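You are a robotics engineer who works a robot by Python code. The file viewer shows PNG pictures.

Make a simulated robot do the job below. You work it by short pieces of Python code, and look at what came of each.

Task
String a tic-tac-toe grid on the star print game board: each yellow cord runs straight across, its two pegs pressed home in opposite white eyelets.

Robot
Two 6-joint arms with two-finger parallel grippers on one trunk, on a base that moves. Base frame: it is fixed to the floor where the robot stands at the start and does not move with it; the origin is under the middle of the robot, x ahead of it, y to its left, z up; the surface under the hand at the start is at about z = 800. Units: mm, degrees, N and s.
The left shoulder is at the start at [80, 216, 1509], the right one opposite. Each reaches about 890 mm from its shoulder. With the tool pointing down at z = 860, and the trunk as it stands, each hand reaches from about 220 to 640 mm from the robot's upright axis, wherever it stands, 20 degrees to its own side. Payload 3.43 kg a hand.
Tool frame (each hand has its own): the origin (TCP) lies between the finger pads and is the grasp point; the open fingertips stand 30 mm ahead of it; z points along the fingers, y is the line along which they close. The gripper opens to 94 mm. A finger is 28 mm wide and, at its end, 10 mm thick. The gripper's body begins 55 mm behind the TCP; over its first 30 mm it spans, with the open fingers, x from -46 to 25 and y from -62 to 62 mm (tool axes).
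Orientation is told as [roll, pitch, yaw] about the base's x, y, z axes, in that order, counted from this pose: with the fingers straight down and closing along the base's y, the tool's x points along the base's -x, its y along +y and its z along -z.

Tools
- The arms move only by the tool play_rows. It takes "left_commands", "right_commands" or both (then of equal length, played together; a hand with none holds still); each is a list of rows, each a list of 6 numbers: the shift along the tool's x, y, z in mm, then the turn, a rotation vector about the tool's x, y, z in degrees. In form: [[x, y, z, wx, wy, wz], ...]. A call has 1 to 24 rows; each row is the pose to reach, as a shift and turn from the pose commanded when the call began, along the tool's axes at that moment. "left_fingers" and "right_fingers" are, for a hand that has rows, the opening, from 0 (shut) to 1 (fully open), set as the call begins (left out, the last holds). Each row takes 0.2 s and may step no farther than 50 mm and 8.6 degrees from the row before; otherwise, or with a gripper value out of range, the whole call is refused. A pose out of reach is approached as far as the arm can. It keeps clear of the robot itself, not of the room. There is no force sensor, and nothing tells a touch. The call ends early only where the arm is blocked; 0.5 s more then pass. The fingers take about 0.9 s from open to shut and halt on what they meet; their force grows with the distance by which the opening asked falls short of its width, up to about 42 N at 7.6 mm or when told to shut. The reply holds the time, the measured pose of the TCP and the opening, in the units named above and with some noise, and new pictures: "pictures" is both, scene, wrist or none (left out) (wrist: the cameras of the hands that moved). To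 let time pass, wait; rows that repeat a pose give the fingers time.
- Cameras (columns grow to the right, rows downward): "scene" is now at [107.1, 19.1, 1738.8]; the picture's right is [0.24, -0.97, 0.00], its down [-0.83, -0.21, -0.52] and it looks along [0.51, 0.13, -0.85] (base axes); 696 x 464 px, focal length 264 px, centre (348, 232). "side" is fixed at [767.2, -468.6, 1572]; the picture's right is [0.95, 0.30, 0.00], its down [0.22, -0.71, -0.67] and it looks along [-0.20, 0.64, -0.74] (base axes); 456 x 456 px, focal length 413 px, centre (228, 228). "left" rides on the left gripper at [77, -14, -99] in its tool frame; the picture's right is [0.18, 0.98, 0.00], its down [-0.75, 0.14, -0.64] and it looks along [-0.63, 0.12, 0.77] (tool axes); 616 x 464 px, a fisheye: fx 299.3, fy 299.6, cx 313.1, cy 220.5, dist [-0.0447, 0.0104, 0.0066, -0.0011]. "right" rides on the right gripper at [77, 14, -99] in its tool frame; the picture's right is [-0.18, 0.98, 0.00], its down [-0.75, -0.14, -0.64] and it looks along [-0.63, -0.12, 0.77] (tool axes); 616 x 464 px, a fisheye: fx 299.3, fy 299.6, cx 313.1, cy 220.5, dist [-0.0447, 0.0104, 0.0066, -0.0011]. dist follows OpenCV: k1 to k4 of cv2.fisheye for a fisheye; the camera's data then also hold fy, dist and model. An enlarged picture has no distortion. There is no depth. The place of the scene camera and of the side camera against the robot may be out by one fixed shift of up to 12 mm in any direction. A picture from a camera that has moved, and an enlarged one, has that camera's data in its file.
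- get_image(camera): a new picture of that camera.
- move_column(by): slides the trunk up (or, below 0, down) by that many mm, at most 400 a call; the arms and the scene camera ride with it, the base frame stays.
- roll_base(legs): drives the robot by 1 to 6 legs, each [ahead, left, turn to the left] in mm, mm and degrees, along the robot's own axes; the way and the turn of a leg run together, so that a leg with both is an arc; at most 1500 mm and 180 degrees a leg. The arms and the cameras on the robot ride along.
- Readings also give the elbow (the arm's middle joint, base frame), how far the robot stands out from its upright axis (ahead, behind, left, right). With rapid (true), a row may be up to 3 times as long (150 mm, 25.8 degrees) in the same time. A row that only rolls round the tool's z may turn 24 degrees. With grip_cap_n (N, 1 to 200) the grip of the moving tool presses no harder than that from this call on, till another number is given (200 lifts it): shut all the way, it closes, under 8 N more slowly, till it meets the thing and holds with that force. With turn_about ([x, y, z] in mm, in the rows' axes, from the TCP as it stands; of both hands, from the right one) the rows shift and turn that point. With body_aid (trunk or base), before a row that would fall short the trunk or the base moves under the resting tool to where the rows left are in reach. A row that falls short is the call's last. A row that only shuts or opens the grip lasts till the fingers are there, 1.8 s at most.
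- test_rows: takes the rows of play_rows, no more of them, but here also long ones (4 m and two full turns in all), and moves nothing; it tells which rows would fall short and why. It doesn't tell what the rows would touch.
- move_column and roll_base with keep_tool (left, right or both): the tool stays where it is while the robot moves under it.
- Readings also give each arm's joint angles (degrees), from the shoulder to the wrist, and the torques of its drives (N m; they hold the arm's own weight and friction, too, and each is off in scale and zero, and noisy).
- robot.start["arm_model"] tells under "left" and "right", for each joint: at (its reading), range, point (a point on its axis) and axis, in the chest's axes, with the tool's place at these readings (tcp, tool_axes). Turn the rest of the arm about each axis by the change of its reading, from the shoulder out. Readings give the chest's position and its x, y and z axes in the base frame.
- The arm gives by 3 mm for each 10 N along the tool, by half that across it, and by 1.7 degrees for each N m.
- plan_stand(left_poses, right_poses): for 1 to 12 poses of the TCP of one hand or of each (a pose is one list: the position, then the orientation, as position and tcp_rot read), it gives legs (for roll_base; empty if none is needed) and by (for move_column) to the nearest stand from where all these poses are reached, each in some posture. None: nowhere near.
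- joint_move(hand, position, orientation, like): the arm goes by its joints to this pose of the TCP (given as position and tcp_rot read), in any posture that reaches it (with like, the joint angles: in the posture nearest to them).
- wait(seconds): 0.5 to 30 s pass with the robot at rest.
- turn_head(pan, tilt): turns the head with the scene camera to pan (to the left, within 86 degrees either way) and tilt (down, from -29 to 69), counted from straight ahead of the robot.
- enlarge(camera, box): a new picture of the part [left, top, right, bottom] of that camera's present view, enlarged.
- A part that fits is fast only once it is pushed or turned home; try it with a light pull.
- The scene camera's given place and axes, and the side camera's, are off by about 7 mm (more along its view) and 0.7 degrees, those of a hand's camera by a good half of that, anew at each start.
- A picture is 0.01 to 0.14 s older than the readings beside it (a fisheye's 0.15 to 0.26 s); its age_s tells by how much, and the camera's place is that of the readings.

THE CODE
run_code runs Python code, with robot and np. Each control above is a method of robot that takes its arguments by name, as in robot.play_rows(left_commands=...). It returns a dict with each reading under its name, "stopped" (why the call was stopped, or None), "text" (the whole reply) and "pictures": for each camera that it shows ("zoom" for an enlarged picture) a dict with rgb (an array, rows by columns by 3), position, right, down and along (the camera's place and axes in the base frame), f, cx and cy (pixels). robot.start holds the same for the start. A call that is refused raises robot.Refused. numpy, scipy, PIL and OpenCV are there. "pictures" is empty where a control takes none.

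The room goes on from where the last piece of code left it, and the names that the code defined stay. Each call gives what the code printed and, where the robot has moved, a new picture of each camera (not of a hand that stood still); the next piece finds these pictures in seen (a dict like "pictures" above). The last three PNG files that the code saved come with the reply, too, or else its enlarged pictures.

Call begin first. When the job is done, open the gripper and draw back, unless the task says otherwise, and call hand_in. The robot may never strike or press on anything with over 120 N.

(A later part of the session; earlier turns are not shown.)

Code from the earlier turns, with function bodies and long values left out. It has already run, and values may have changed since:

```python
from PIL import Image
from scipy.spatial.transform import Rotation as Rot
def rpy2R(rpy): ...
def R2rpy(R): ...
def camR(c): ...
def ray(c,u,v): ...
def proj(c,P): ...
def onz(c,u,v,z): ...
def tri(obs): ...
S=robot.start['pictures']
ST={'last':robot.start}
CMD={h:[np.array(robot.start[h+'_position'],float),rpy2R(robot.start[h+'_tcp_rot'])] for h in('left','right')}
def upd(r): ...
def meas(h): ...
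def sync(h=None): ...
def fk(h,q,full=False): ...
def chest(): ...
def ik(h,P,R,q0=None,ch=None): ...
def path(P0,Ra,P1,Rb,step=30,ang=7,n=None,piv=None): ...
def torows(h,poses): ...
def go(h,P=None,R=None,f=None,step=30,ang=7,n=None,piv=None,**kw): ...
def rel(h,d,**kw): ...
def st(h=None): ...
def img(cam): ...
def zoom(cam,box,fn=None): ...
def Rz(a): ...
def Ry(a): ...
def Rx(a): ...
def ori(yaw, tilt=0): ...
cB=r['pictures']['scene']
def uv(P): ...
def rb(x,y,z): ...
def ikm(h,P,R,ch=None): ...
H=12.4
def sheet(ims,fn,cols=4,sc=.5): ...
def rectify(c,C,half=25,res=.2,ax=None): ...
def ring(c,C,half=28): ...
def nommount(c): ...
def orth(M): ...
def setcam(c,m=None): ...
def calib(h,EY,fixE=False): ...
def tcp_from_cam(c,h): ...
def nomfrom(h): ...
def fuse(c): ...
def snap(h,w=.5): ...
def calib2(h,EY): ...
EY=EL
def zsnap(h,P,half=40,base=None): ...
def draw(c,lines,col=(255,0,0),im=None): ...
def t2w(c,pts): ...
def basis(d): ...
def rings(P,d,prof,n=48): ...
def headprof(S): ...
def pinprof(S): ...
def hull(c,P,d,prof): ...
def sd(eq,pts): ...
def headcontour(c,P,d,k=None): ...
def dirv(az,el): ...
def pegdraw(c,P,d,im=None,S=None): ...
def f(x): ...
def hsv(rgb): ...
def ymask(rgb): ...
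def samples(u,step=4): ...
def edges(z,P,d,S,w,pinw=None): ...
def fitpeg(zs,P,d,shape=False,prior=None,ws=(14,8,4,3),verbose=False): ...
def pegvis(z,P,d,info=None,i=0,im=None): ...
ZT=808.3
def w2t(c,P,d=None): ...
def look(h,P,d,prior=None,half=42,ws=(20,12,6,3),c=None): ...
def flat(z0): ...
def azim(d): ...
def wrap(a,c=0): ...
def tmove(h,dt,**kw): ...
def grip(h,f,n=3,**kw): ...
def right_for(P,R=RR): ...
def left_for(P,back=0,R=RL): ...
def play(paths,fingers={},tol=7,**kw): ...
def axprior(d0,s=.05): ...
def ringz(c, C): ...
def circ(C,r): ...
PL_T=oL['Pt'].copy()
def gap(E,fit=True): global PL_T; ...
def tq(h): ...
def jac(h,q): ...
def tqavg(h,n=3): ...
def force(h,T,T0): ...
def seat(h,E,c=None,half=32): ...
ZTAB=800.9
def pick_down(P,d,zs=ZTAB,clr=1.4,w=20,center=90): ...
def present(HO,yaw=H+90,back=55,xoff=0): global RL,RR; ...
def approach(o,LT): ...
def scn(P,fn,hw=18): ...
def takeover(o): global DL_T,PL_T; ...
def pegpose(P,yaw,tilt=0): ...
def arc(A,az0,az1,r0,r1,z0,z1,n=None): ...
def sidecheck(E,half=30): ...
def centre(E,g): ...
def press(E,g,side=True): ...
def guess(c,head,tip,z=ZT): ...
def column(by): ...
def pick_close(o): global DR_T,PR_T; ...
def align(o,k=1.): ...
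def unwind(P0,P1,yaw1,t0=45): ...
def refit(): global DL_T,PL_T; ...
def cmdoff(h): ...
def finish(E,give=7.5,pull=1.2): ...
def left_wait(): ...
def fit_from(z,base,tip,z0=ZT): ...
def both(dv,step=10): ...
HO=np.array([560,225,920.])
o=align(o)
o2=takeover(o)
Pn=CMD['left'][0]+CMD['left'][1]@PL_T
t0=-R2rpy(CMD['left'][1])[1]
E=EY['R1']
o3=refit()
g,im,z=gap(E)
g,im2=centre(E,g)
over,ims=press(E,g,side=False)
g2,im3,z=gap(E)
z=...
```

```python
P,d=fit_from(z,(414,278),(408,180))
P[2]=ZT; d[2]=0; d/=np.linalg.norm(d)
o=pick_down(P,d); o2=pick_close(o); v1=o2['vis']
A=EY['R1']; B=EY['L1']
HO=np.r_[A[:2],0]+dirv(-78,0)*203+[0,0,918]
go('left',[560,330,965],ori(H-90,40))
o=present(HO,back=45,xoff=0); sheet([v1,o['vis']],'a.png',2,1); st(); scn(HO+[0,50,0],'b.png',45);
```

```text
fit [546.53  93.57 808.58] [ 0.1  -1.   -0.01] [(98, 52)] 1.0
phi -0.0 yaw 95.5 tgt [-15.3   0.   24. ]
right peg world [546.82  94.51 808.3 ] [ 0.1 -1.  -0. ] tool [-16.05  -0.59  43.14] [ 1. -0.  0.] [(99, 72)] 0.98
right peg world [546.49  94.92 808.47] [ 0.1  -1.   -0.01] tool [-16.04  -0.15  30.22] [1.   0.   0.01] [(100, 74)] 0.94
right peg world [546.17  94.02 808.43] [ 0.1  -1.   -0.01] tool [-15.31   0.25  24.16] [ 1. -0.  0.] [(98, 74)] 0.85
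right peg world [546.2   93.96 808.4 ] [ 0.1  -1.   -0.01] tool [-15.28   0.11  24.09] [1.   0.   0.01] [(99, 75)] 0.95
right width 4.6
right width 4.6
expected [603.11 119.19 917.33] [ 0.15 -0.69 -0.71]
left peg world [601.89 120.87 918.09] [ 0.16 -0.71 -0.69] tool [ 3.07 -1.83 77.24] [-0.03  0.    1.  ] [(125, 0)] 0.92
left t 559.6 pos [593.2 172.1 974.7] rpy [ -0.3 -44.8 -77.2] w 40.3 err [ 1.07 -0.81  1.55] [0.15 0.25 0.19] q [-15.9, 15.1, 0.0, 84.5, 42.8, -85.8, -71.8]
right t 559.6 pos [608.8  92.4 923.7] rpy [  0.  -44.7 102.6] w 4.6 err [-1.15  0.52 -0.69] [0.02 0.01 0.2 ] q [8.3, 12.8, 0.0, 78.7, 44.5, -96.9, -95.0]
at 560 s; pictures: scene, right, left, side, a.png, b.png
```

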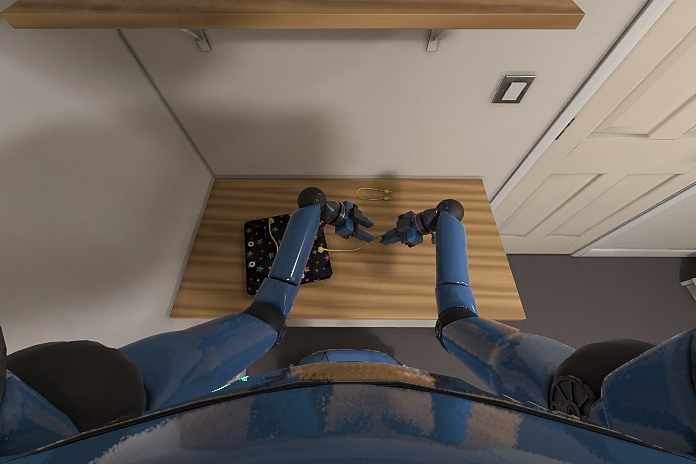

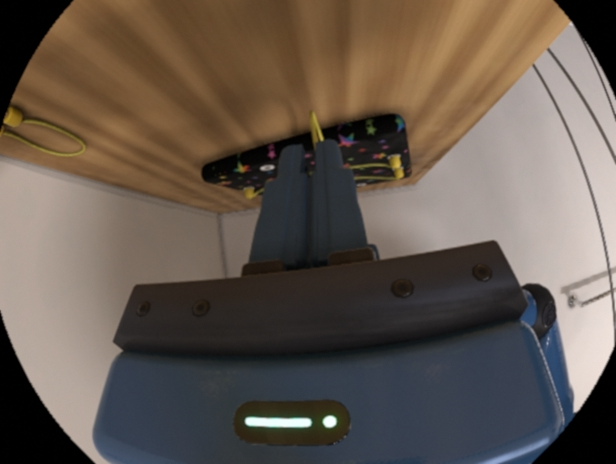

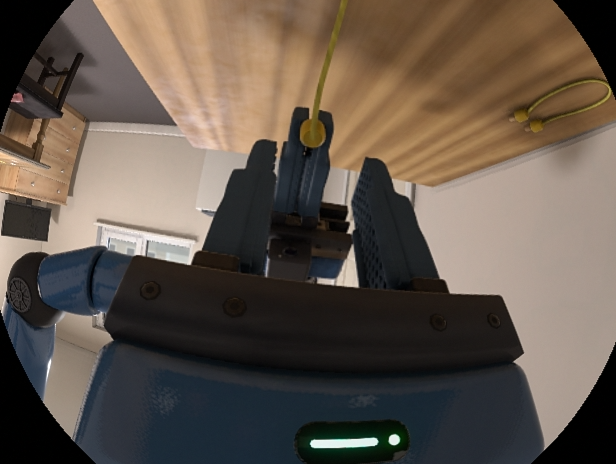

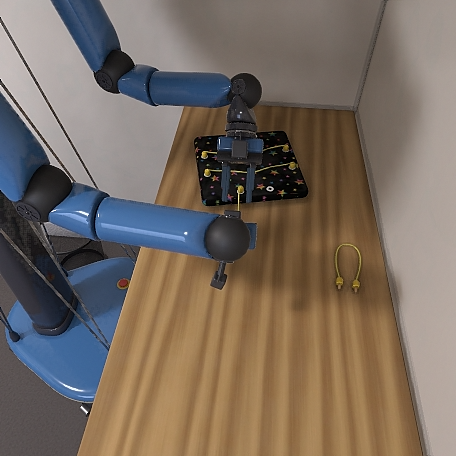

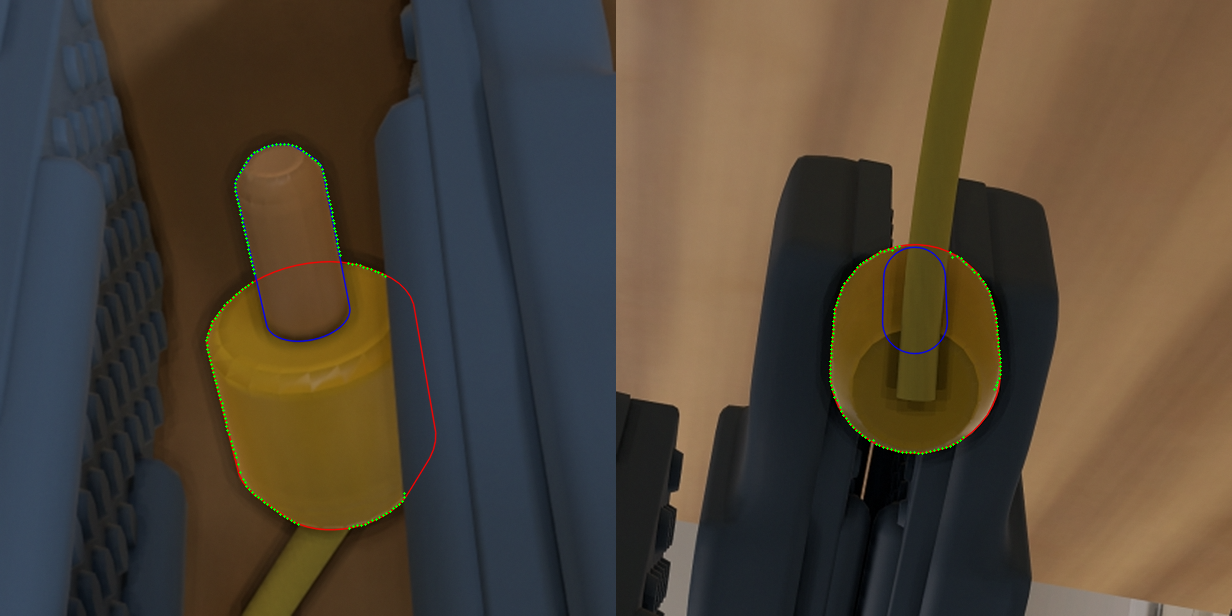

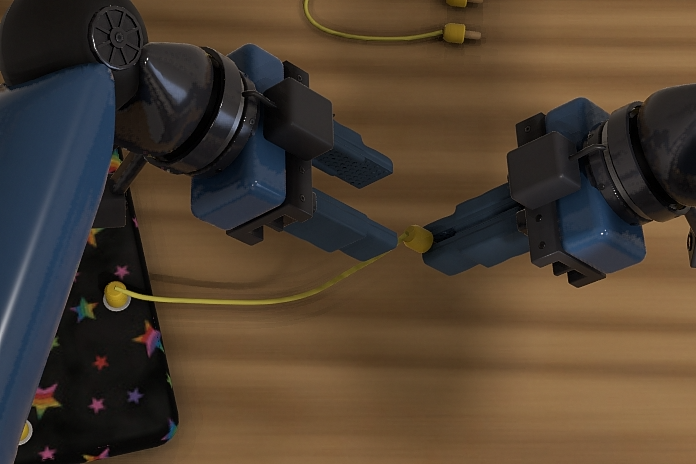

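```python
o=approach(o,[0.5,0,33.4]); o=align(o); Image.fromarray(o['vis']).save('a.png'); st(); scn(HO,'b.png')
def dome(A,az0,az1,t0,Rd=212,el0=24,elm=24,n=36):
    ps=[]
    for s in np.arange(1,n+1)/n:
        az=az0+(az1-az0)*s; el=el0+elm*np.sin(np.pi*s); tilt=t0*(1-s**2.5)*(1-.3*np.sin(np.pi*s))
        R=ori(az,tilt); top=A+[0,0,17.5]+dirv(az,el)*Rd
        ps.append(pegpose(top+R[:,2]*17.5,az,tilt))
    return ps
q=ST['last']['left_joint angles']
for P,R in dome(A,-78,115,45)[::3]+dome(A,-78,115,45)[-1:]:
    q,e=ik('left',P,R,q); print(P,np.round(q),round(e,1))
```

```text
left peg world [602.55 121.23 916.68] [ 0.15 -0.7  -0.7 ] tool [-0.13 -0.34 46.58] [-0.01 -0.01  1.  ] [(127, 2)] 0.91
left peg world [602.06 120.19 917.49] [ 0.14 -0.69 -0.72] tool [ 0.09  0.83 33.96] [ 0.01 -0.01  1.  ] [(105, 2)] 0.83
left peg world [602.09 119.81 917.3 ] [ 0.14 -0.68 -0.72] tool [-0.05  0.83 34.37] [ 0.01 -0.01  1.  ] [(104, 2)] 0.9
left t 563.3 pos [597.9 142.8 941.5] rpy [ -0.3 -44.8 -77.2] w 32.0 err [1.08 1.35 1.98] [0.15 0.25 0.19] q [-19.6, 16.3, 0.0, 76.8, 42.6, -78.5, -73.5]
right t 563.3 pos [608.9  92.4 923.7] rpy [  0.  -44.7 102.6] w 4.6 err [-1.05  0.52 -0.69] [0.02 0.01 0.2 ] q [8.3, 12.8, 0.0, 78.7, 44.5, -96.9, -95.0]
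[614.92 145.82 950.11] [-20.  17.   0.  77.  40. -77. -68.] 0.0
[654.77 175.84 970.51] [-19.  19.   0.  80.  31. -73. -52.] 0.0
[682.04 214.3  987.94] [-18.  20.   0.  83.  21. -73. -36.] 0.0
[ 696.64  255.88 1001.53] [-17.  21.   0.  85.  11. -75. -20.] 0.0
[ 700.6   296.81 1010.9 ] [-16.  22.   0.  86.   3. -78.  -5.] 0.0
[ 696.55  335.48 1016.01] [-14.  23.   0.  86.  -5. -82.   9.] 0.0
[ 686.17  372.06 1016.96] [-13.  24.   0.  86. -10. -87.  23.] 0.0
[ 669.49  407.12 1013.8 ] [-11.  24.   0.  86. -14. -91.  36.] 0.0
[ 645.08  440.3  1006.49] [ -8.  24.   0.  85. -16. -96.  48.] 0.0
[611.29 469.3  995.04] [  -4.   22.    0.   87.  -15. -101.   60.] 0.0
[567.73 490.03 979.68] [   1.   19.    0.   90.  -12. -105.   71.] 0.0
[516.47 497.74 961.  ] [   6.   13.    0.   96.   -6. -108.   84.] 0.0
[480.23 493.72 947.19] [  10.    7.    0.  101.    0. -108.   92.] 0.0
at 563 s; pictures: scene, left, side, a.png, b.png
```

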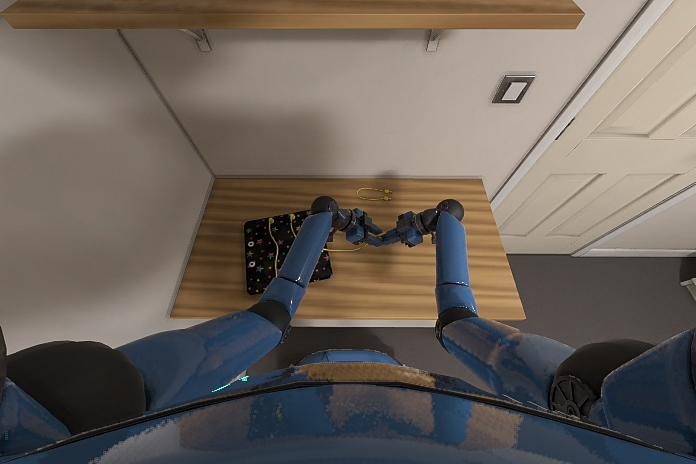

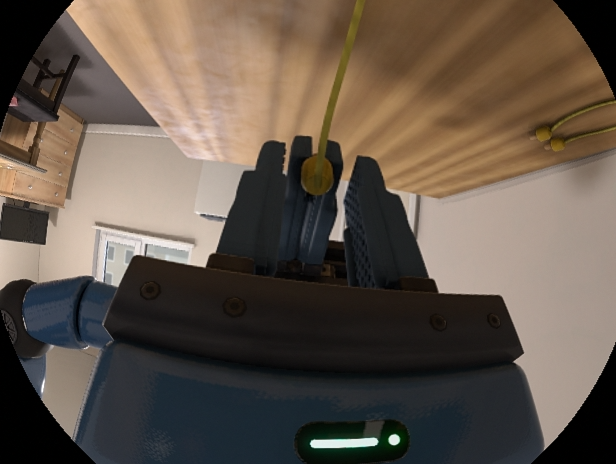

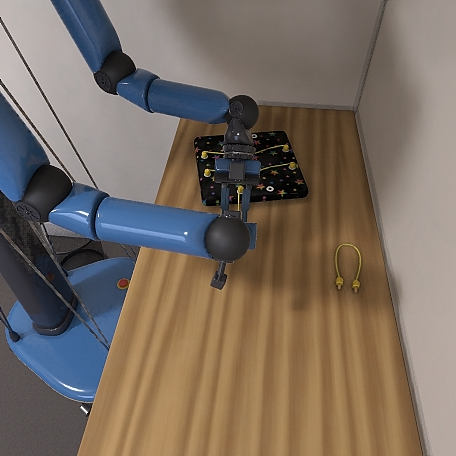

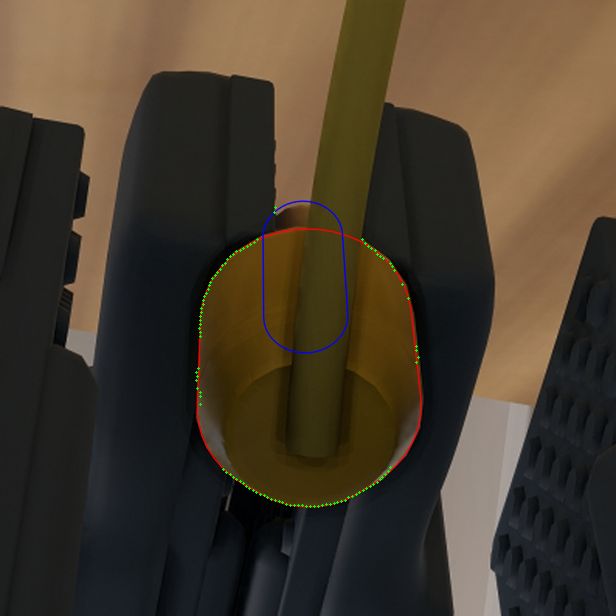

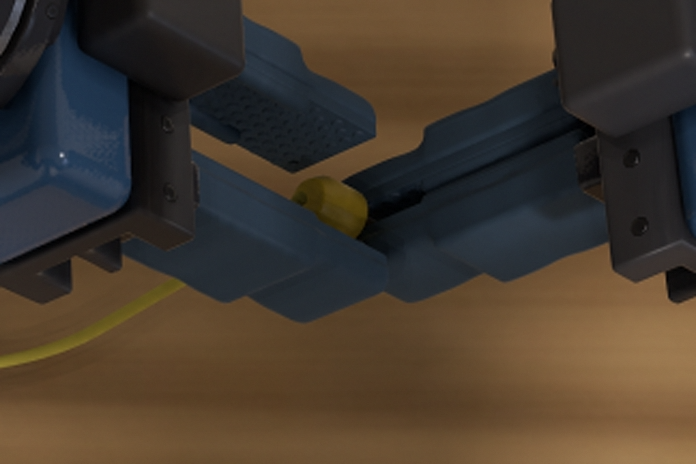

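```python
o2=takeover(o)
go('right',[620,-70,950],ori(100,10),f=1)
ps=dome(A,-78,115,45,Rd=218)
play({'left':ps[:24]}); zoom('side',[170,60,340,230],'a.png')
play({'left':ps[24:]}); zoom('side',[170,60,340,230],'b.png')
st('left')
```

```text
left width 13.3
left peg world [601.87 118.87 916.74] [ 0.15 -0.68 -0.71] tool [-0.56  0.73 34.38] [ 0.01 -0.    1.  ] [(41, 0)] 0.8
left t 579.1 pos [477.7 497.8 952.6] rpy [  0.3  -0.2 115. ] w 13.3 err [-0.8  -0.1   1.79] [0.05 0.36 0.  ] q [10.9, 7.7, 0.0, 101.3, -0.1, -109.2, 91.6]
at 579 s; pictures: scene, right, left, side, a.png, b.png
```

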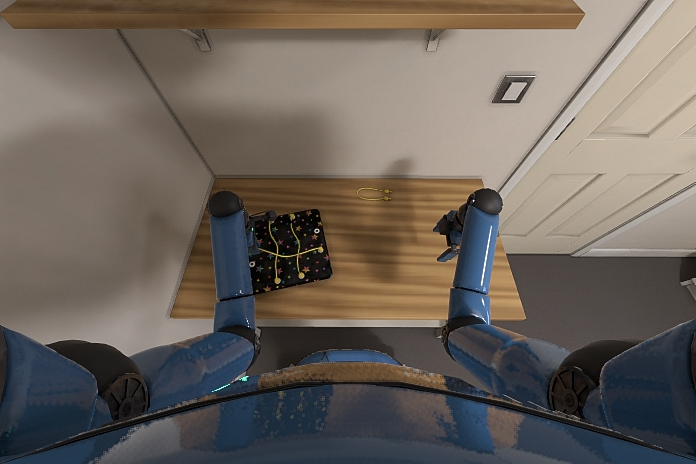

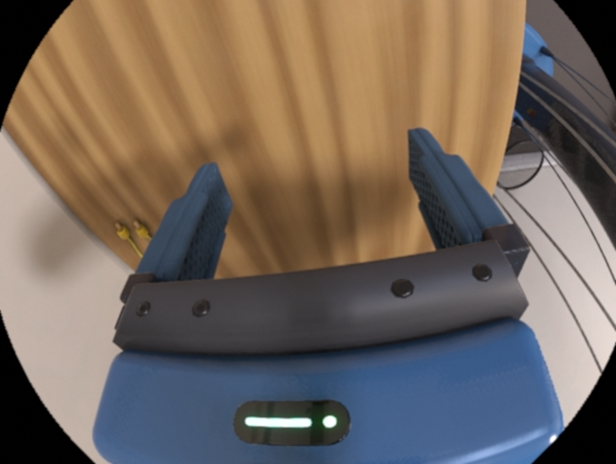

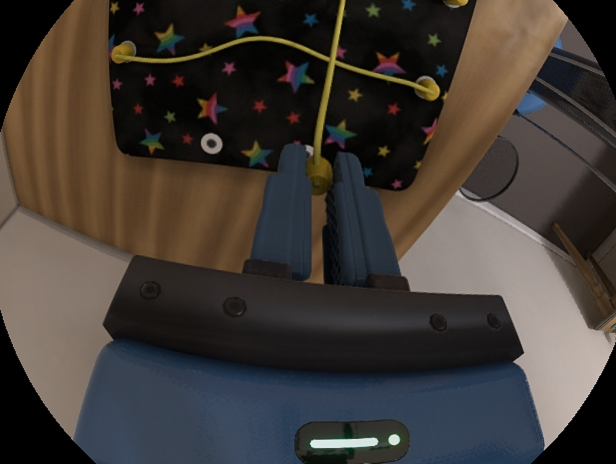

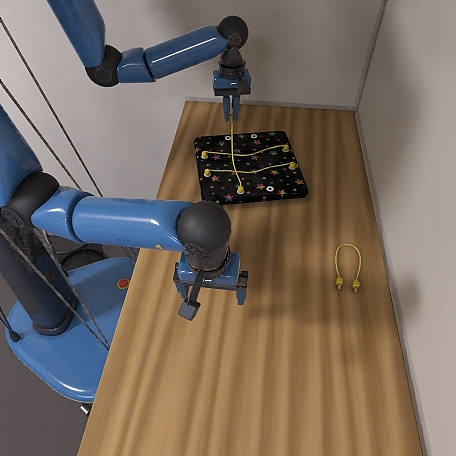

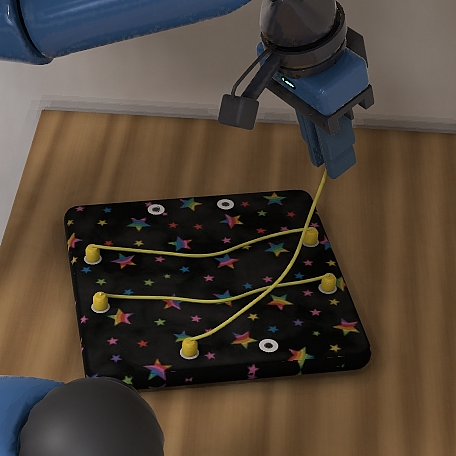

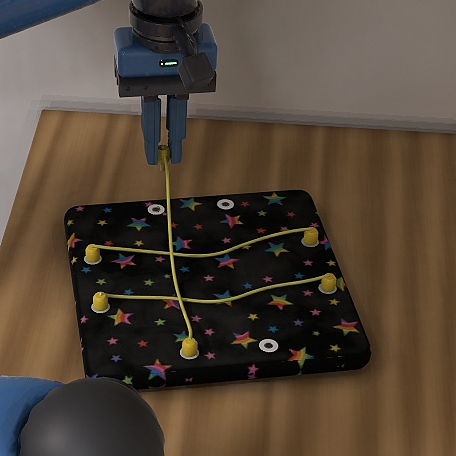

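```python
u=(B-A)/np.linalg.norm(B-A); yawB=azim(u)
go('left',*pegpose(B-u*8+[0,0,13+13]-cmdoff('left'),yawB),step=10)
rel('left',u*8,step=4)
o3=refit(); g,im,z=gap(B)
g,im2=centre(B,g)
sheet([o2['vis'],o3['vis'],im,im2],'a.png',2,1); st('left')
```

```text
left peg world [460.25 535.84 853.15] [ 0.01  0.   -1.  ] tool [-0.35  0.83 34.35] [ 0. -0.  1.] [(76, 9)] 0.76
tip-hole [ 1.29  0.45 12.39] r 9.51 62 hole [459.04 535.39 827.76]
tip-hole [0.72 0.43 8.18] r 9.5 53 hole [458.57 534.82 827.76]
tip-hole [-0.63  0.01  3.17] r 9.49 44 hole [458.84 536.3  827.76]
left t 586.1 pos [458.6 536.  878.9] rpy [ -0.2  -0.1 114.9] w 13.3 err [-0.46  1.3   2.13] [ 0.18 -0.14 -0.25] q [16.9, 6.2, 0.0, 89.7, 0.0, -95.7, 85.6]
at 586 s; pictures: scene, left, side, a.png
```

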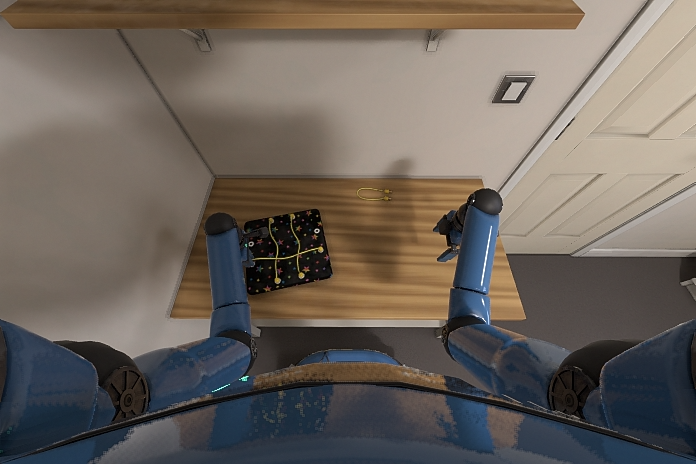

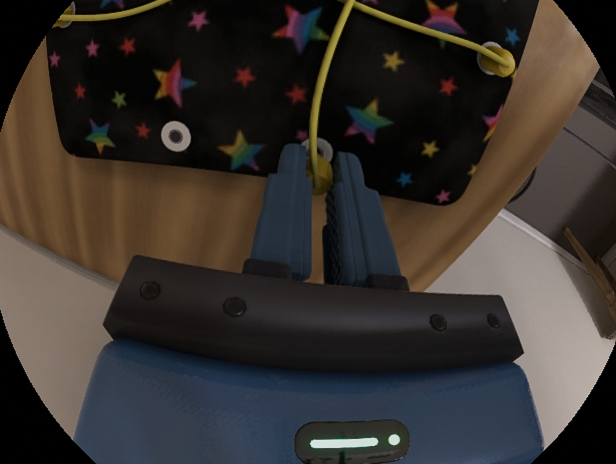

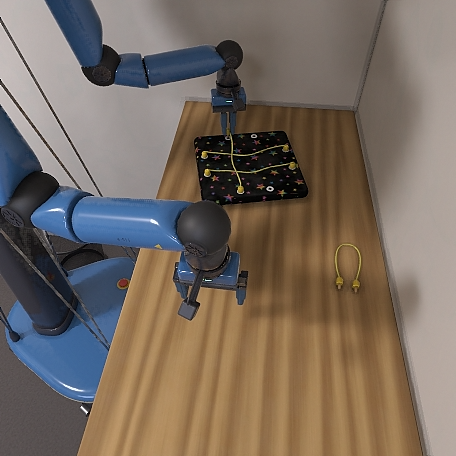

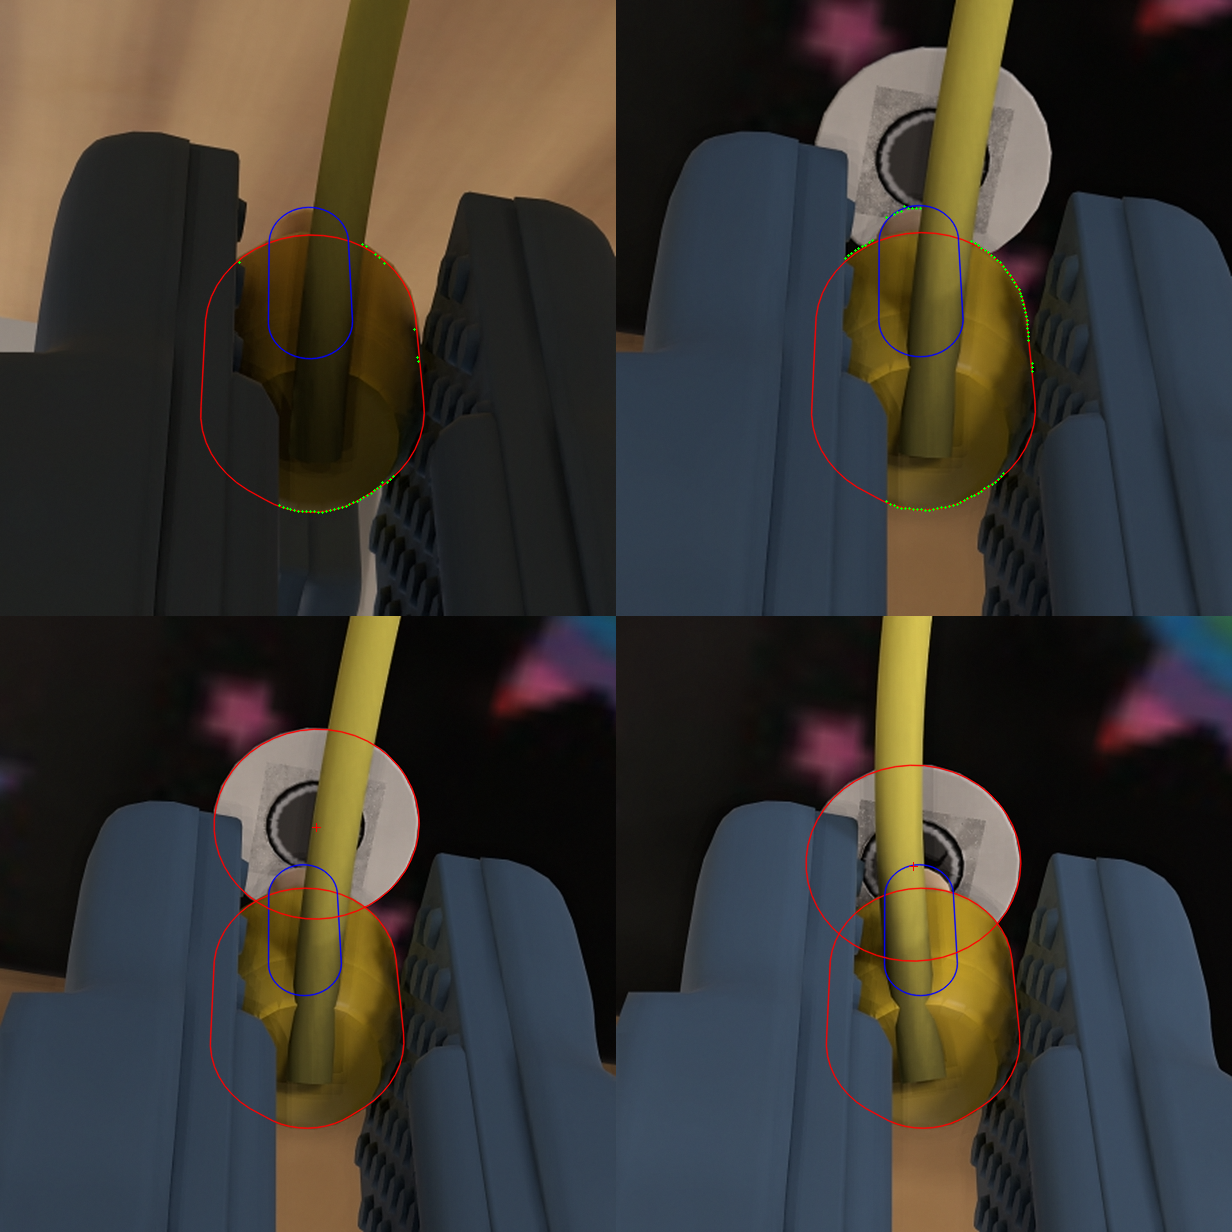

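```python
rel('left',[.4,0,0],step=2)
over,ims=press(B,g,side=False); print(over)
g2,im3,z=gap(B)
if over is not None:
    oL=finish(B); sheet([im3,oL['vis']],'a.png',2,1)
    left_wait()
    zoom('side',[180,100,320,240],'b.png')
```

```text
cmd depth 4.0 above seat 10.2 give 0.7 F [-0.8  -0.74  1.15]
  cmd depth 8.0 above seat 6.7 give 1.2 F [-0.47 -3.03  2.57]
  cmd depth 12.0 above seat 3.9 give 2.4 F [-1.21 -0.42  5.19]
  cmd depth 15.0 above seat -0.0 give 1.5 F [-1.71  1.56  4.8 ]
  cmd depth 18.0 above seat -1.0 give 3.5 F [-2.75 -0.86  8.79]
  cmd depth 20.5 above seat -1.0 give 6.0 F [-3.1   1.24 12.05]
7.5
tip-hole [ -0.21   0.48 -14.19] r 9.41 25 hole [459.22 534.41 827.76]
  pull: z pressed/neutral/pulled 861.1 861.1 861.1 F [-1.39 -0.3  -1.93]
  pressed again 861.0
left peg world [458.95 535.03 829.04] [-0.01  0.02 -1.  ] tool [ 0.4   0.89 57.76] [-0.01 -0.    1.  ] [(173, 0)] 0.99
  ring [458.45 535.65 827.76] 9.54 67  head-ring [ 0.49 -0.62  1.28]
  height if centred -0.33
at 616 s; pictures: scene, left, side, a.png, b.png
```

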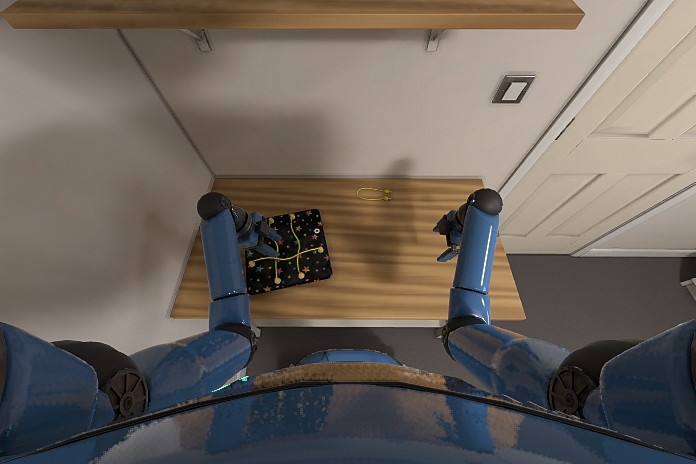

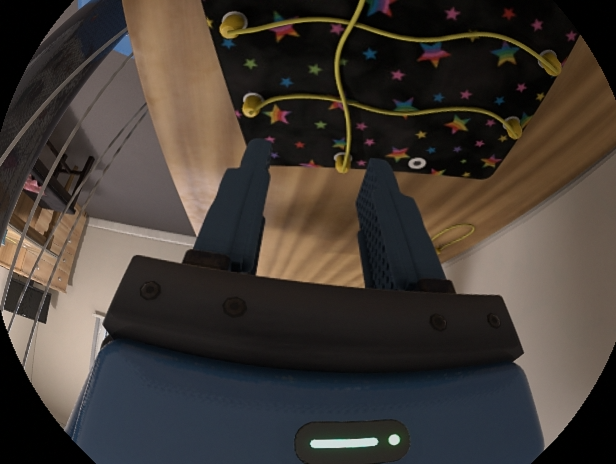

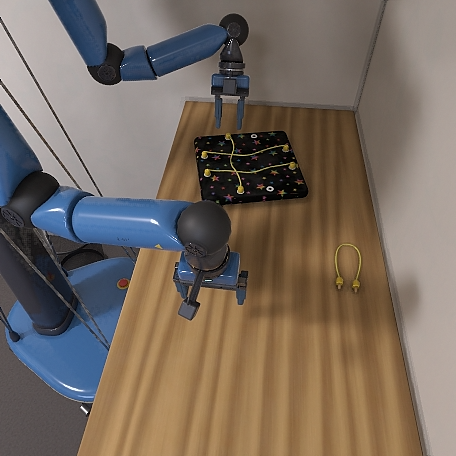

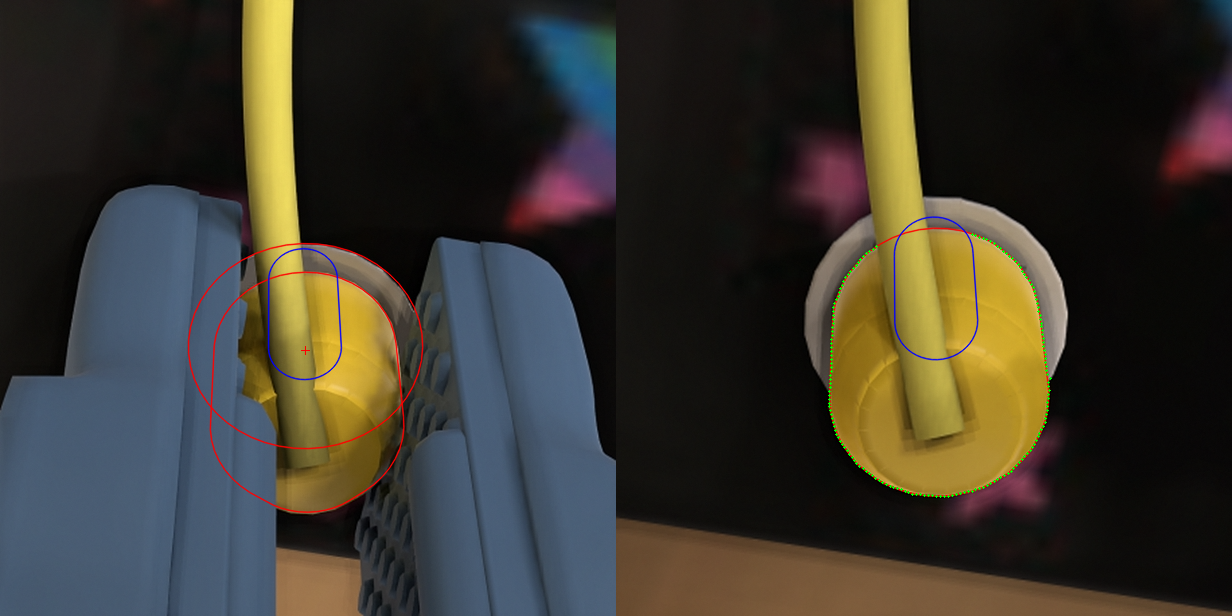

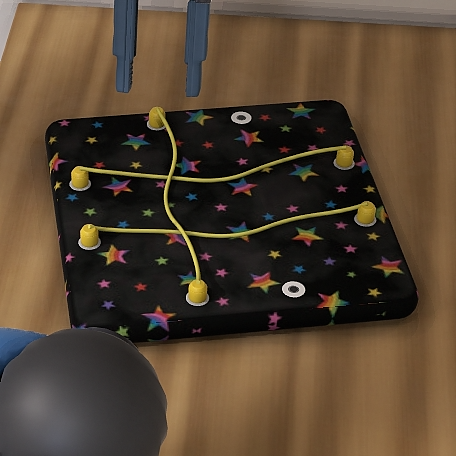

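```python
go('right',[700,60,930],ori(40,15),ang=8)
go('right',[770,100,900],ori(20,25),f=70/94)
c=snap('right'); z=zsnap('right',np.array([865,122,808.]),45,c); Image.fromarray(z['rgb']).save('a.png')
cp,cR=chest()
def elbow(h,q,ch): 
    return ch[0]+ch[1]@fk(h,q,True)[2][3]
for cz in (1250,1200,1150,1100):
    ch=(np.r_[cp[:2],cz],cR)
    for rho in (0,6,10):
        R=Rot.from_rotvec(np.radians(rho)*dirv(-78,0)).as_matrix()@ori(102)
        for dz in (0,45):
            q,e=ikm('right',[855,98,832+dz],R,ch); print(cz,rho,dz,np.round(q),round(e,1),elbow('right',q,ch),R[:,2])
```

```text
1250 0 0 [ -3.  66.   0.  12.   0. -76. -87.] 15.6 [ 540.52   11.9  1138.35] [ 0.  0. -1.]
1250 0 45 [ -3.  70.   0.  12.   0. -81. -87.] 6.7 [ 546.85   13.63 1161.22] [ 0.  0. -1.]
1250 6 0 [ -3.  66.   0.  12.  -0. -72. -86.] 1.3 [ 539.66   12.34 1136.17] [ 0.1   0.02 -0.99]
1250 6 45 [ -3.  60.   0.  33.  -0. -87. -87.] 0.0 [ 526.45    8.7  1100.88] [ 0.1   0.02 -0.99]
1250 10 0 [ -3.  56.   0.  33.  -1. -79. -86.] 0.0 [ 514.9     5.95 1076.86] [ 0.17  0.04 -0.98]
1250 10 45 [ -3.  55.   0.  43.  -1. -88. -87.] 0.0 [ 512.18    5.2  1071.75] [ 0.17  0.04 -0.98]
1200 0 0 [ -3.  70.   0.  12.   0. -82. -87.] 5.9 [ 547.47   13.8  1113.8 ] [ 0.  0. -1.]
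1200 0 45 [ -3.  71.   0.  19.   0. -90. -87.] 0.0 [ 548.8    14.16 1119.65] [ 0.  0. -1.]
1200 6 0 [ -3.  60.   0.  34.  -0. -88. -87.] 0.0 [ 526.16    8.62 1050.2 ] [ 0.1   0.02 -0.99]
1200 6 45 [ -3.  60.   0.  42.  -0. -96. -87.] 0.0 [ 527.08    8.87 1052.34] [ 0.1   0.02 -0.99]
1200 10 0 [ -3.  55.   0.  44.  -1. -89. -87.] 0.0 [ 512.32    5.24 1022.  ] [ 0.17  0.04 -0.98]
1200 10 45 [ -3.  56.   0.  50.  -1. -96. -87.] 0.0 [ 515.91    6.23 1028.82] [ 0.17  0.04 -0.98]
1150 0 0 [ -3.  71.   0.  21.   0. -92. -87.] 0.0 [ 547.89   13.91 1065.6 ] [ 0.  0. -1.]
1150 0 45 [  -3.   70.    0.   30.    0. -100.  -87.] 0.0 [ 547.21   13.73 1062.73] [ 0.  0. -1.]
1150 6 0 [ -3.  60.   0.  42.  -0. -97. -87.] 0.0 [ 527.46    8.98 1003.24] [ 0.1   0.02 -0.99]
1150 6 45 [  -3.   62.    0.   46.   -0. -102.  -87.] 0.0 [ 532.39   10.33 1015.41] [ 0.1   0.02 -0.99]
1150 10 0 [ -3.  56.   0.  50.  -1. -96. -87.] 0.0 [516.51   6.4  980.  ] [ 0.17  0.04 -0.98]
1150 10 45 [  -3.   59.    0.   53.   -1. -102.  -87.] 0.0 [523.21   8.25 993.85] [ 0.17  0.04 -0.98]
1100 0 0 [  -3.   70.    0.   30.    0. -101.  -87.] 0.0 [ 547.47   13.8  1013.8 ] [ 0.  0. -1.]
1100 0 45 [  -3.   73.    0.   33.    0. -106.  -87.] 0.0 [ 550.83   14.72 1029.59] [ 0.  0. -1.]
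1100 6 0 [  -3.   63.    0.   46.   -0. -103.  -87.] 0.0 [533.06  10.52 967.17] [ 0.1   0.02 -0.99]
1100 6 45 [  -3.   66.    0.   48.   -0. -108.  -87.] 0.0 [539.68  12.34 986.22] [ 0.1   0.02 -0.99]
1100 10 0 [  -3.   59.    0.   54.   -1. -103.  -87.] 0.0 [524.06   8.49 945.72] [ 0.17  0.04 -0.98]
1100 10 45 [  -3.   62.    0.   55.   -1. -107.  -87.] 0.0 [532.22  10.75 965.28] [ 0.17  0.04 -0.98]
at 621 s; pictures: scene, right, side, a.png
```

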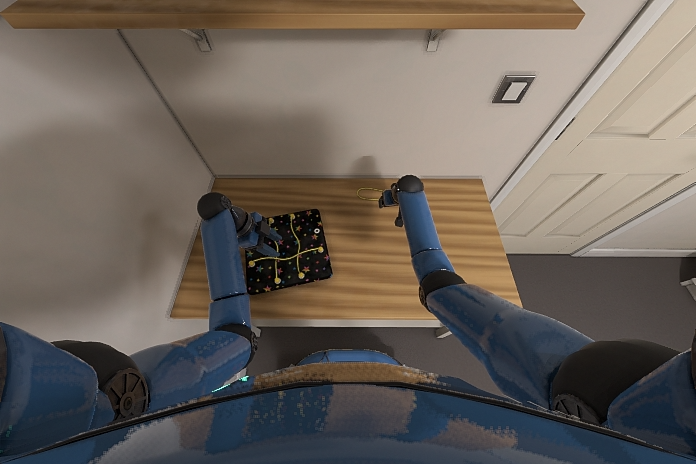

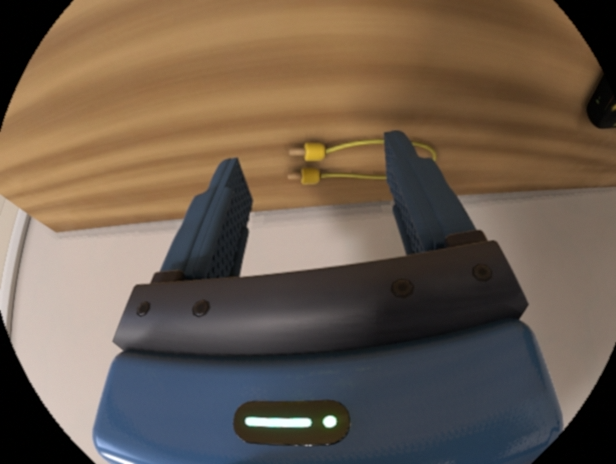

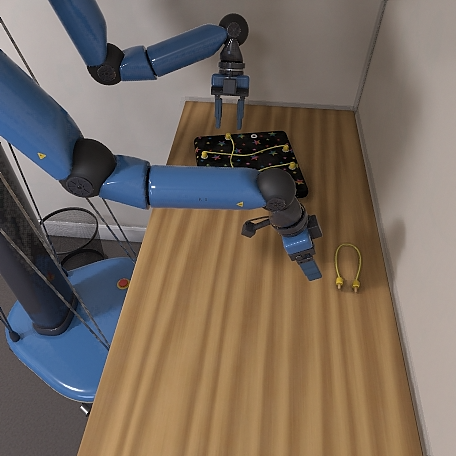

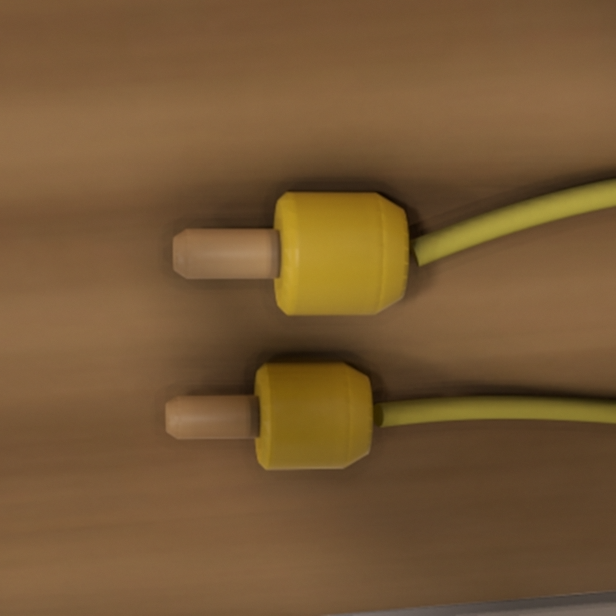

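```python
PD,dD=fit_from(z,(280,253),(176,253)); PD[2]=ZT; dD[2]=0; dD/=np.linalg.norm(dD); print(uv(PD),azim(dD))
print('shelf',uv(tri([(cB,439,255),(S['scene'],483,55)])[0]), uv(onz(cB,300,262,1440)),uv(onz(seen['scene'],348,28,1440)),uv(onz(cB,300,262,1400)),uv(onz(seen['scene'],348,28,1400)))
ch=chest()
for h,P,R in [('left',rb(560,260,1180),ori(H,50)),('left',rb(600,260,1200),ori(H,50)),('right',[760,60,1160],ori(20,40)),('right',[740,40,1160],ori(50,35))]:
    q,e=ikm(h,P,R); print(h,P,np.round(q),round(e,1),'elbow',elbow(h,q,ch),uv(elbow(h,q,ch)))
```

```text
fit [853.   116.42 807.37] [ 0.09 -1.   -0.01] [(97, 57)] 1.0
[857.86 -72.47 808.3 ] -84.88243105468716
shelf [ 660.13 -245.8  1489.99] [ 725.9    85.73 1440.  ] [ 777.1    90.89 1440.  ] [ 791.78   96.68 1400.  ] [ 874.53   90.63 1400.  ]
left [ 573.1   488.23 1180.  ] [  8.   9.   0. 131.   6. -90.  -5.] 0.0 elbow [ 202.18  374.32 1091.63] [ 278.97  321.2  1091.63]
left [ 612.17  496.82 1200.  ] [  7.  17.   0. 125.   5. -92.  -4.] 0.0 elbow [ 244.59  387.75 1106.71] [ 323.28  325.06 1106.71]
right [760, 60, 1160] [  0.  24.   0. 109.   5. -93.  -6.] 0.0 elbow [ 384.29  -40.49 1128.16] [ 366.2  -123.35 1128.16]
right [740, 40, 1160] [   9.   28.    0.  105.   25. -105.  -33.] 0.0 elbow [ 406.62  -66.75 1139.62] [ 382.27 -153.84 1139.62]
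at 621 s; pictures: none, as the robot has not moved
```

```python
P_=rb(690,250,1190); q,e=ikm('left',P_,ori(H,50)); print(np.round(q),e,uv(elbow('left',q,ch)))
go('left',rb(560,250,1020),ori(H,45),ang=8)
go('left',P_,ori(H,50))
go('right',[780,70,1160],ori(20,40))
column(-125); column(-120)
print(ST['last']['left_elbow'],ST['last']['right_elbow'])
```

```text
[  4.  26.   0. 106.   3. -82.  -3.] 5.420407507484941e-12 [ 379.52  322.75 1135.6 ]
trunk moved -123.29999999999995 now 1320.0
left t 629.6 pos [ 704.1  504.9 1065.3] rpy [ -0.3 -49.8  12.7] w 45.2 err [ 1.88 -1.49 -1.4 ] [-0.23  0.15  0.07] q [4.3, 26.6, 0.0, 105.4, 3.3, -82.2, -3.0]
right t 629.6 pos [ 778.7   71.4 1035.5] rpy [ -0.1 -40.   20.1] w 69.7 err [-1.3  1.4 -1.2] [-0.07 -0.03  0.04] q [-0.9, 26.8, 0.0, 103.9, 4.3, -91.0, -5.2]
trunk moved -118.29999999999995 now 1201.7
left t 631.7 pos [703.1 505.4 946.3] rpy [ -0.3 -49.8  12.7] w 45.2 err [ 0.88 -0.99 -2.1 ] [-0.23  0.15  0.07] q [4.3, 26.5, 0.0, 105.4, 3.3, -82.1, -3.0]
right t 631.7 pos [779.6  70.5 915.8] rpy [ -0.1 -40.   20.2] w 69.7 err [-0.4  0.5 -2.6] [-0.07 -0.03  0.14] q [-0.9, 26.8, 0.0, 103.9, 4.3, -90.9, -5.2]
[301.9, 399.1, 891.4] [396.3, -35.0, 894.1]
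at 632 s; pictures: scene, right, left, side
```

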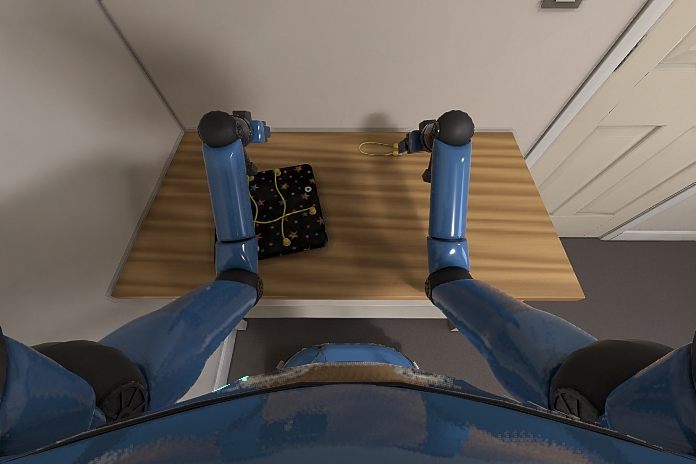

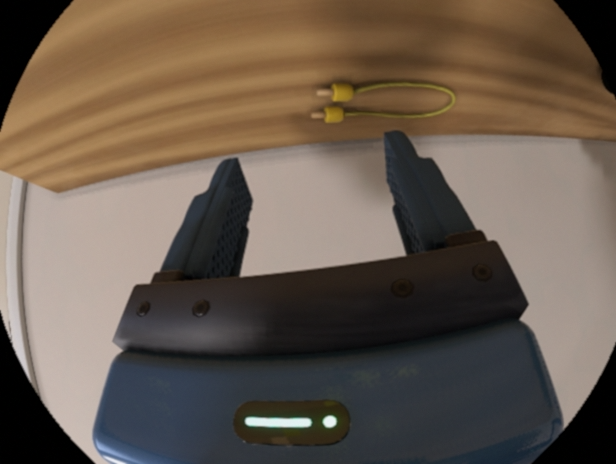

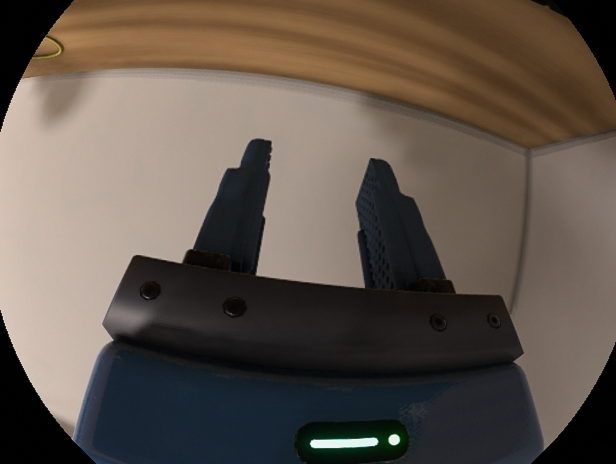

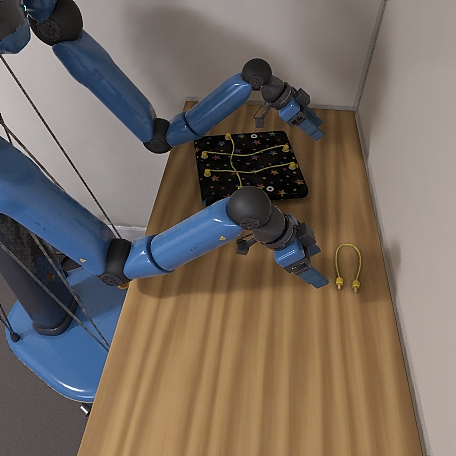

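```python
c=snap('right'); print('wall',uv(onz(setcam(c),320,146,801)))
def pick_down_roll(P,d,rho,w=17,clr=2.2):
    yaw=wrap(azim(d)+180,90); R=Rot.from_rotvec(np.radians(rho)*d).as_matrix()@ori(yaw); print(R[:,2])
    tgt=np.array([-15.3,0,30-(P[2]-ZTAB-clr)]); G=P-R@tgt; zt=R[:,2]
    pr=lambda PP,dd:[(PP[2]-P[2])/.7*2,(dd[2]-d[2])/.02*3]
    go('right',G-zt*55,R,f=30/94,step=20,ang=6)
    go('right',G-zt*22,step=12,f=w/94)
    o=look('right',P,d,pr,ws=(30,20,12,6,3))
    e=o['Pt']-tgt; tmove('right',[e[0],e[1],e[2]-5],step=6)
    o=look('right',o['P'],o['d'],pr,ws=(12,6,3))
    e=o['Pt']-tgt; tmove('right',e,step=3)
    o=look('right',o['P'],o['d'],pr,ws=(12,6,3)); o['tgt']=tgt
    return o
o=pick_down_roll(PD,dD,6); Image.fromarray(o['vis']).save('a.png'); st('right')
zoom('side',[300,235,390,325],'b.png');
```

```text
wall [973.91 -80.85 801.  ]
[ 0.1   0.01 -0.99]
right peg world [852.91 115.25 808.31] [ 0.08 -1.   -0.  ] tool [-13.49  -0.68  44.23] [1.   0.01 0.  ] [(92, 73)] 1.0
right peg world [851.99 114.82 808.22] [ 0.08 -1.   -0.  ] tool [-14.85   0.71  29.97] [1.   0.01 0.  ] [(87, 75)] 1.0
right peg world [852.37 115.07 808.24] [ 0.08 -1.   -0.  ] tool [-16.01  -0.75  24.82] [1.   0.01 0.  ] [(97, 74)] 0.99
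right t 640.0 pos [850.4  99.5 833. ] rpy [-6.2  0.  95.3] w 17.9 err [-1.31  0.83 -2.35] [ 0.02 -0.2   0.18] q [-3.5, 58.0, 0.0, 37.9, -1.2, -89.8, -79.5]
at 640 s; pictures: scene, right, side, a.png, b.png
```

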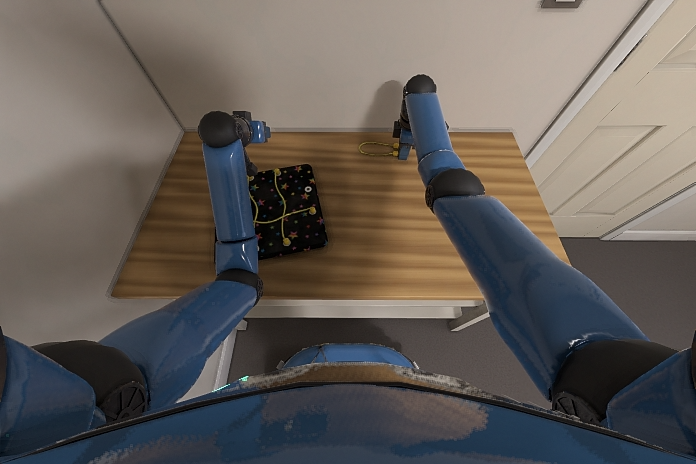

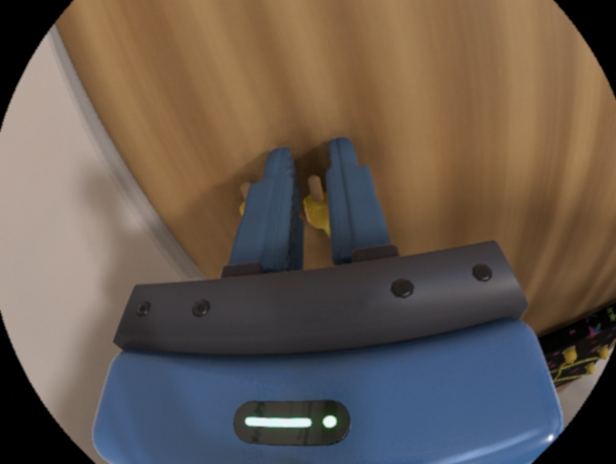

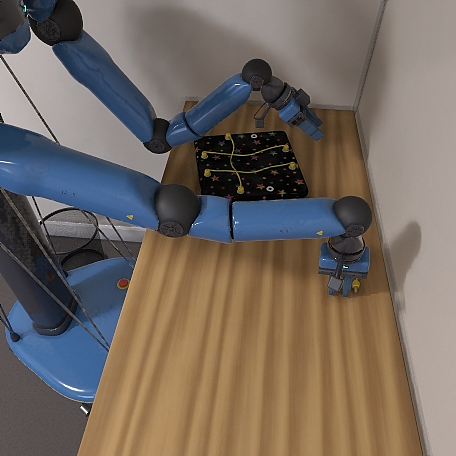

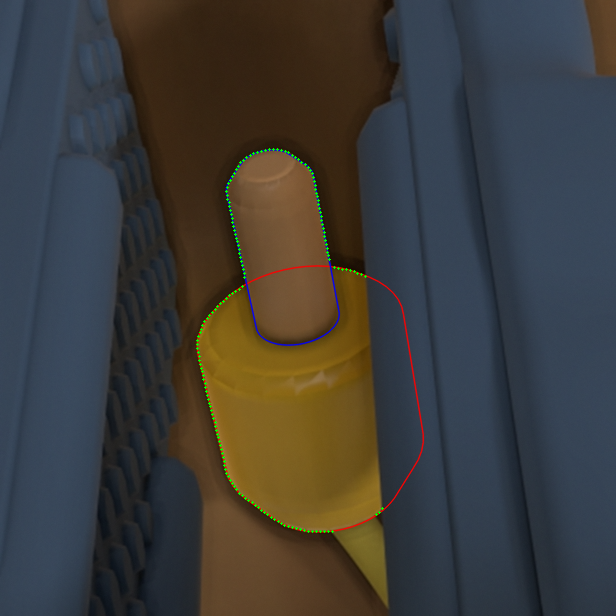

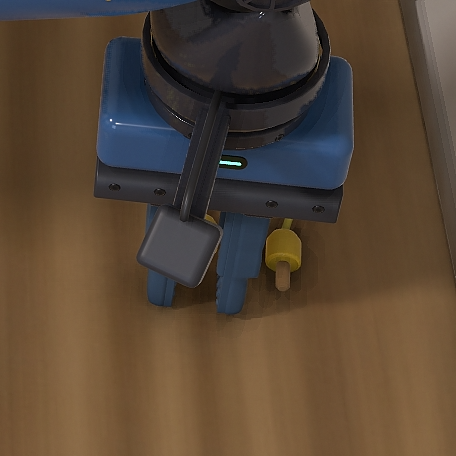

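```python
o2=pick_close(o)
go('right',[800,60,865],ori(95),step=15)
column(110)
go('right',[740,-20,865],ori(95),step=20)
go('left',rb(600,250,990),ori(H,40))
column(110)
go('right',[640,-140,885],ori(95),step=20)
go('left',[560,430,965],ori(H-90,30),ang=8)
go('right',[600,-190,885],ori(95),step=20)
go('right',[620,100,895],ori(100),step=22)
st()
```

```text
right peg world [852.45 115.25 808.  ] [ 0.08 -1.   -0.01] tool [-16.18  -0.83  25.02] [1.   0.01 0.01] [(98, 74)] 0.99
right width 4.7
right width 4.7
trunk moved 107.20000000000005 now 1308.9
left t 647.4 pos [ 705.3  506.  1054.6] rpy [ -0.3 -49.8  12.6] w 45.2 err [ 3.08 -0.39 -1.  ] [-0.23  0.15 -0.03] q [4.3, 26.5, 0.0, 105.4, 3.3, -82.1, -3.0]
right t 647.4 pos [799.8  59.4 971.1] rpy [-0.2 -0.2 94.9] w 4.7 err [-0.2 -0.6 -1.1] [ 0.22 -0.18 -0.1 ] q [-0.9, 49.0, 0.0, 61.6, 0.1, -110.4, -81.7]
trunk moved 110.0 now 1419.8
left t 652.9 pos [ 614.3  487.6 1099.2] rpy [  0.4 -39.8  12.2] w 45.2 err [-0.02  0.55 -0.8 ] [0.26 0.26 0.06] q [5.1, 14.2, 0.0, 116.2, 3.0, -90.7, -4.1]
right t 652.9 pos [740.  -20.3 974.4] rpy [-0.2 -0.2 94.9] w 4.7 err [ 0.  -0.3 -0.6] [ 0.22 -0.18 -0.1 ] q [6.1, 31.2, 0.0, 74.4, 0.2, -105.4, -88.6]
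left t 662.9 pos [560.3 430.1 961.6] rpy [ -0.1 -30.  -77.8] w 45.2 err [ 0.3  0.1 -3.4] [-0.02  0.08 -0.25] q [11.7, 18.6, 0.0, 87.5, 31.3, -109.9, -91.9]
right t 662.9 pos [619.8  99.3 892. ] rpy [  0.   -0.2 100. ] w 4.7 err [-0.2 -0.7 -3. ] [ 0.2   0.03 -0.  ] q [-11.0, 15.2, 0.0, 84.8, 0.2, -99.9, -76.6]
at 663 s; pictures: scene, right, left, side, 1057_zoom.png
```

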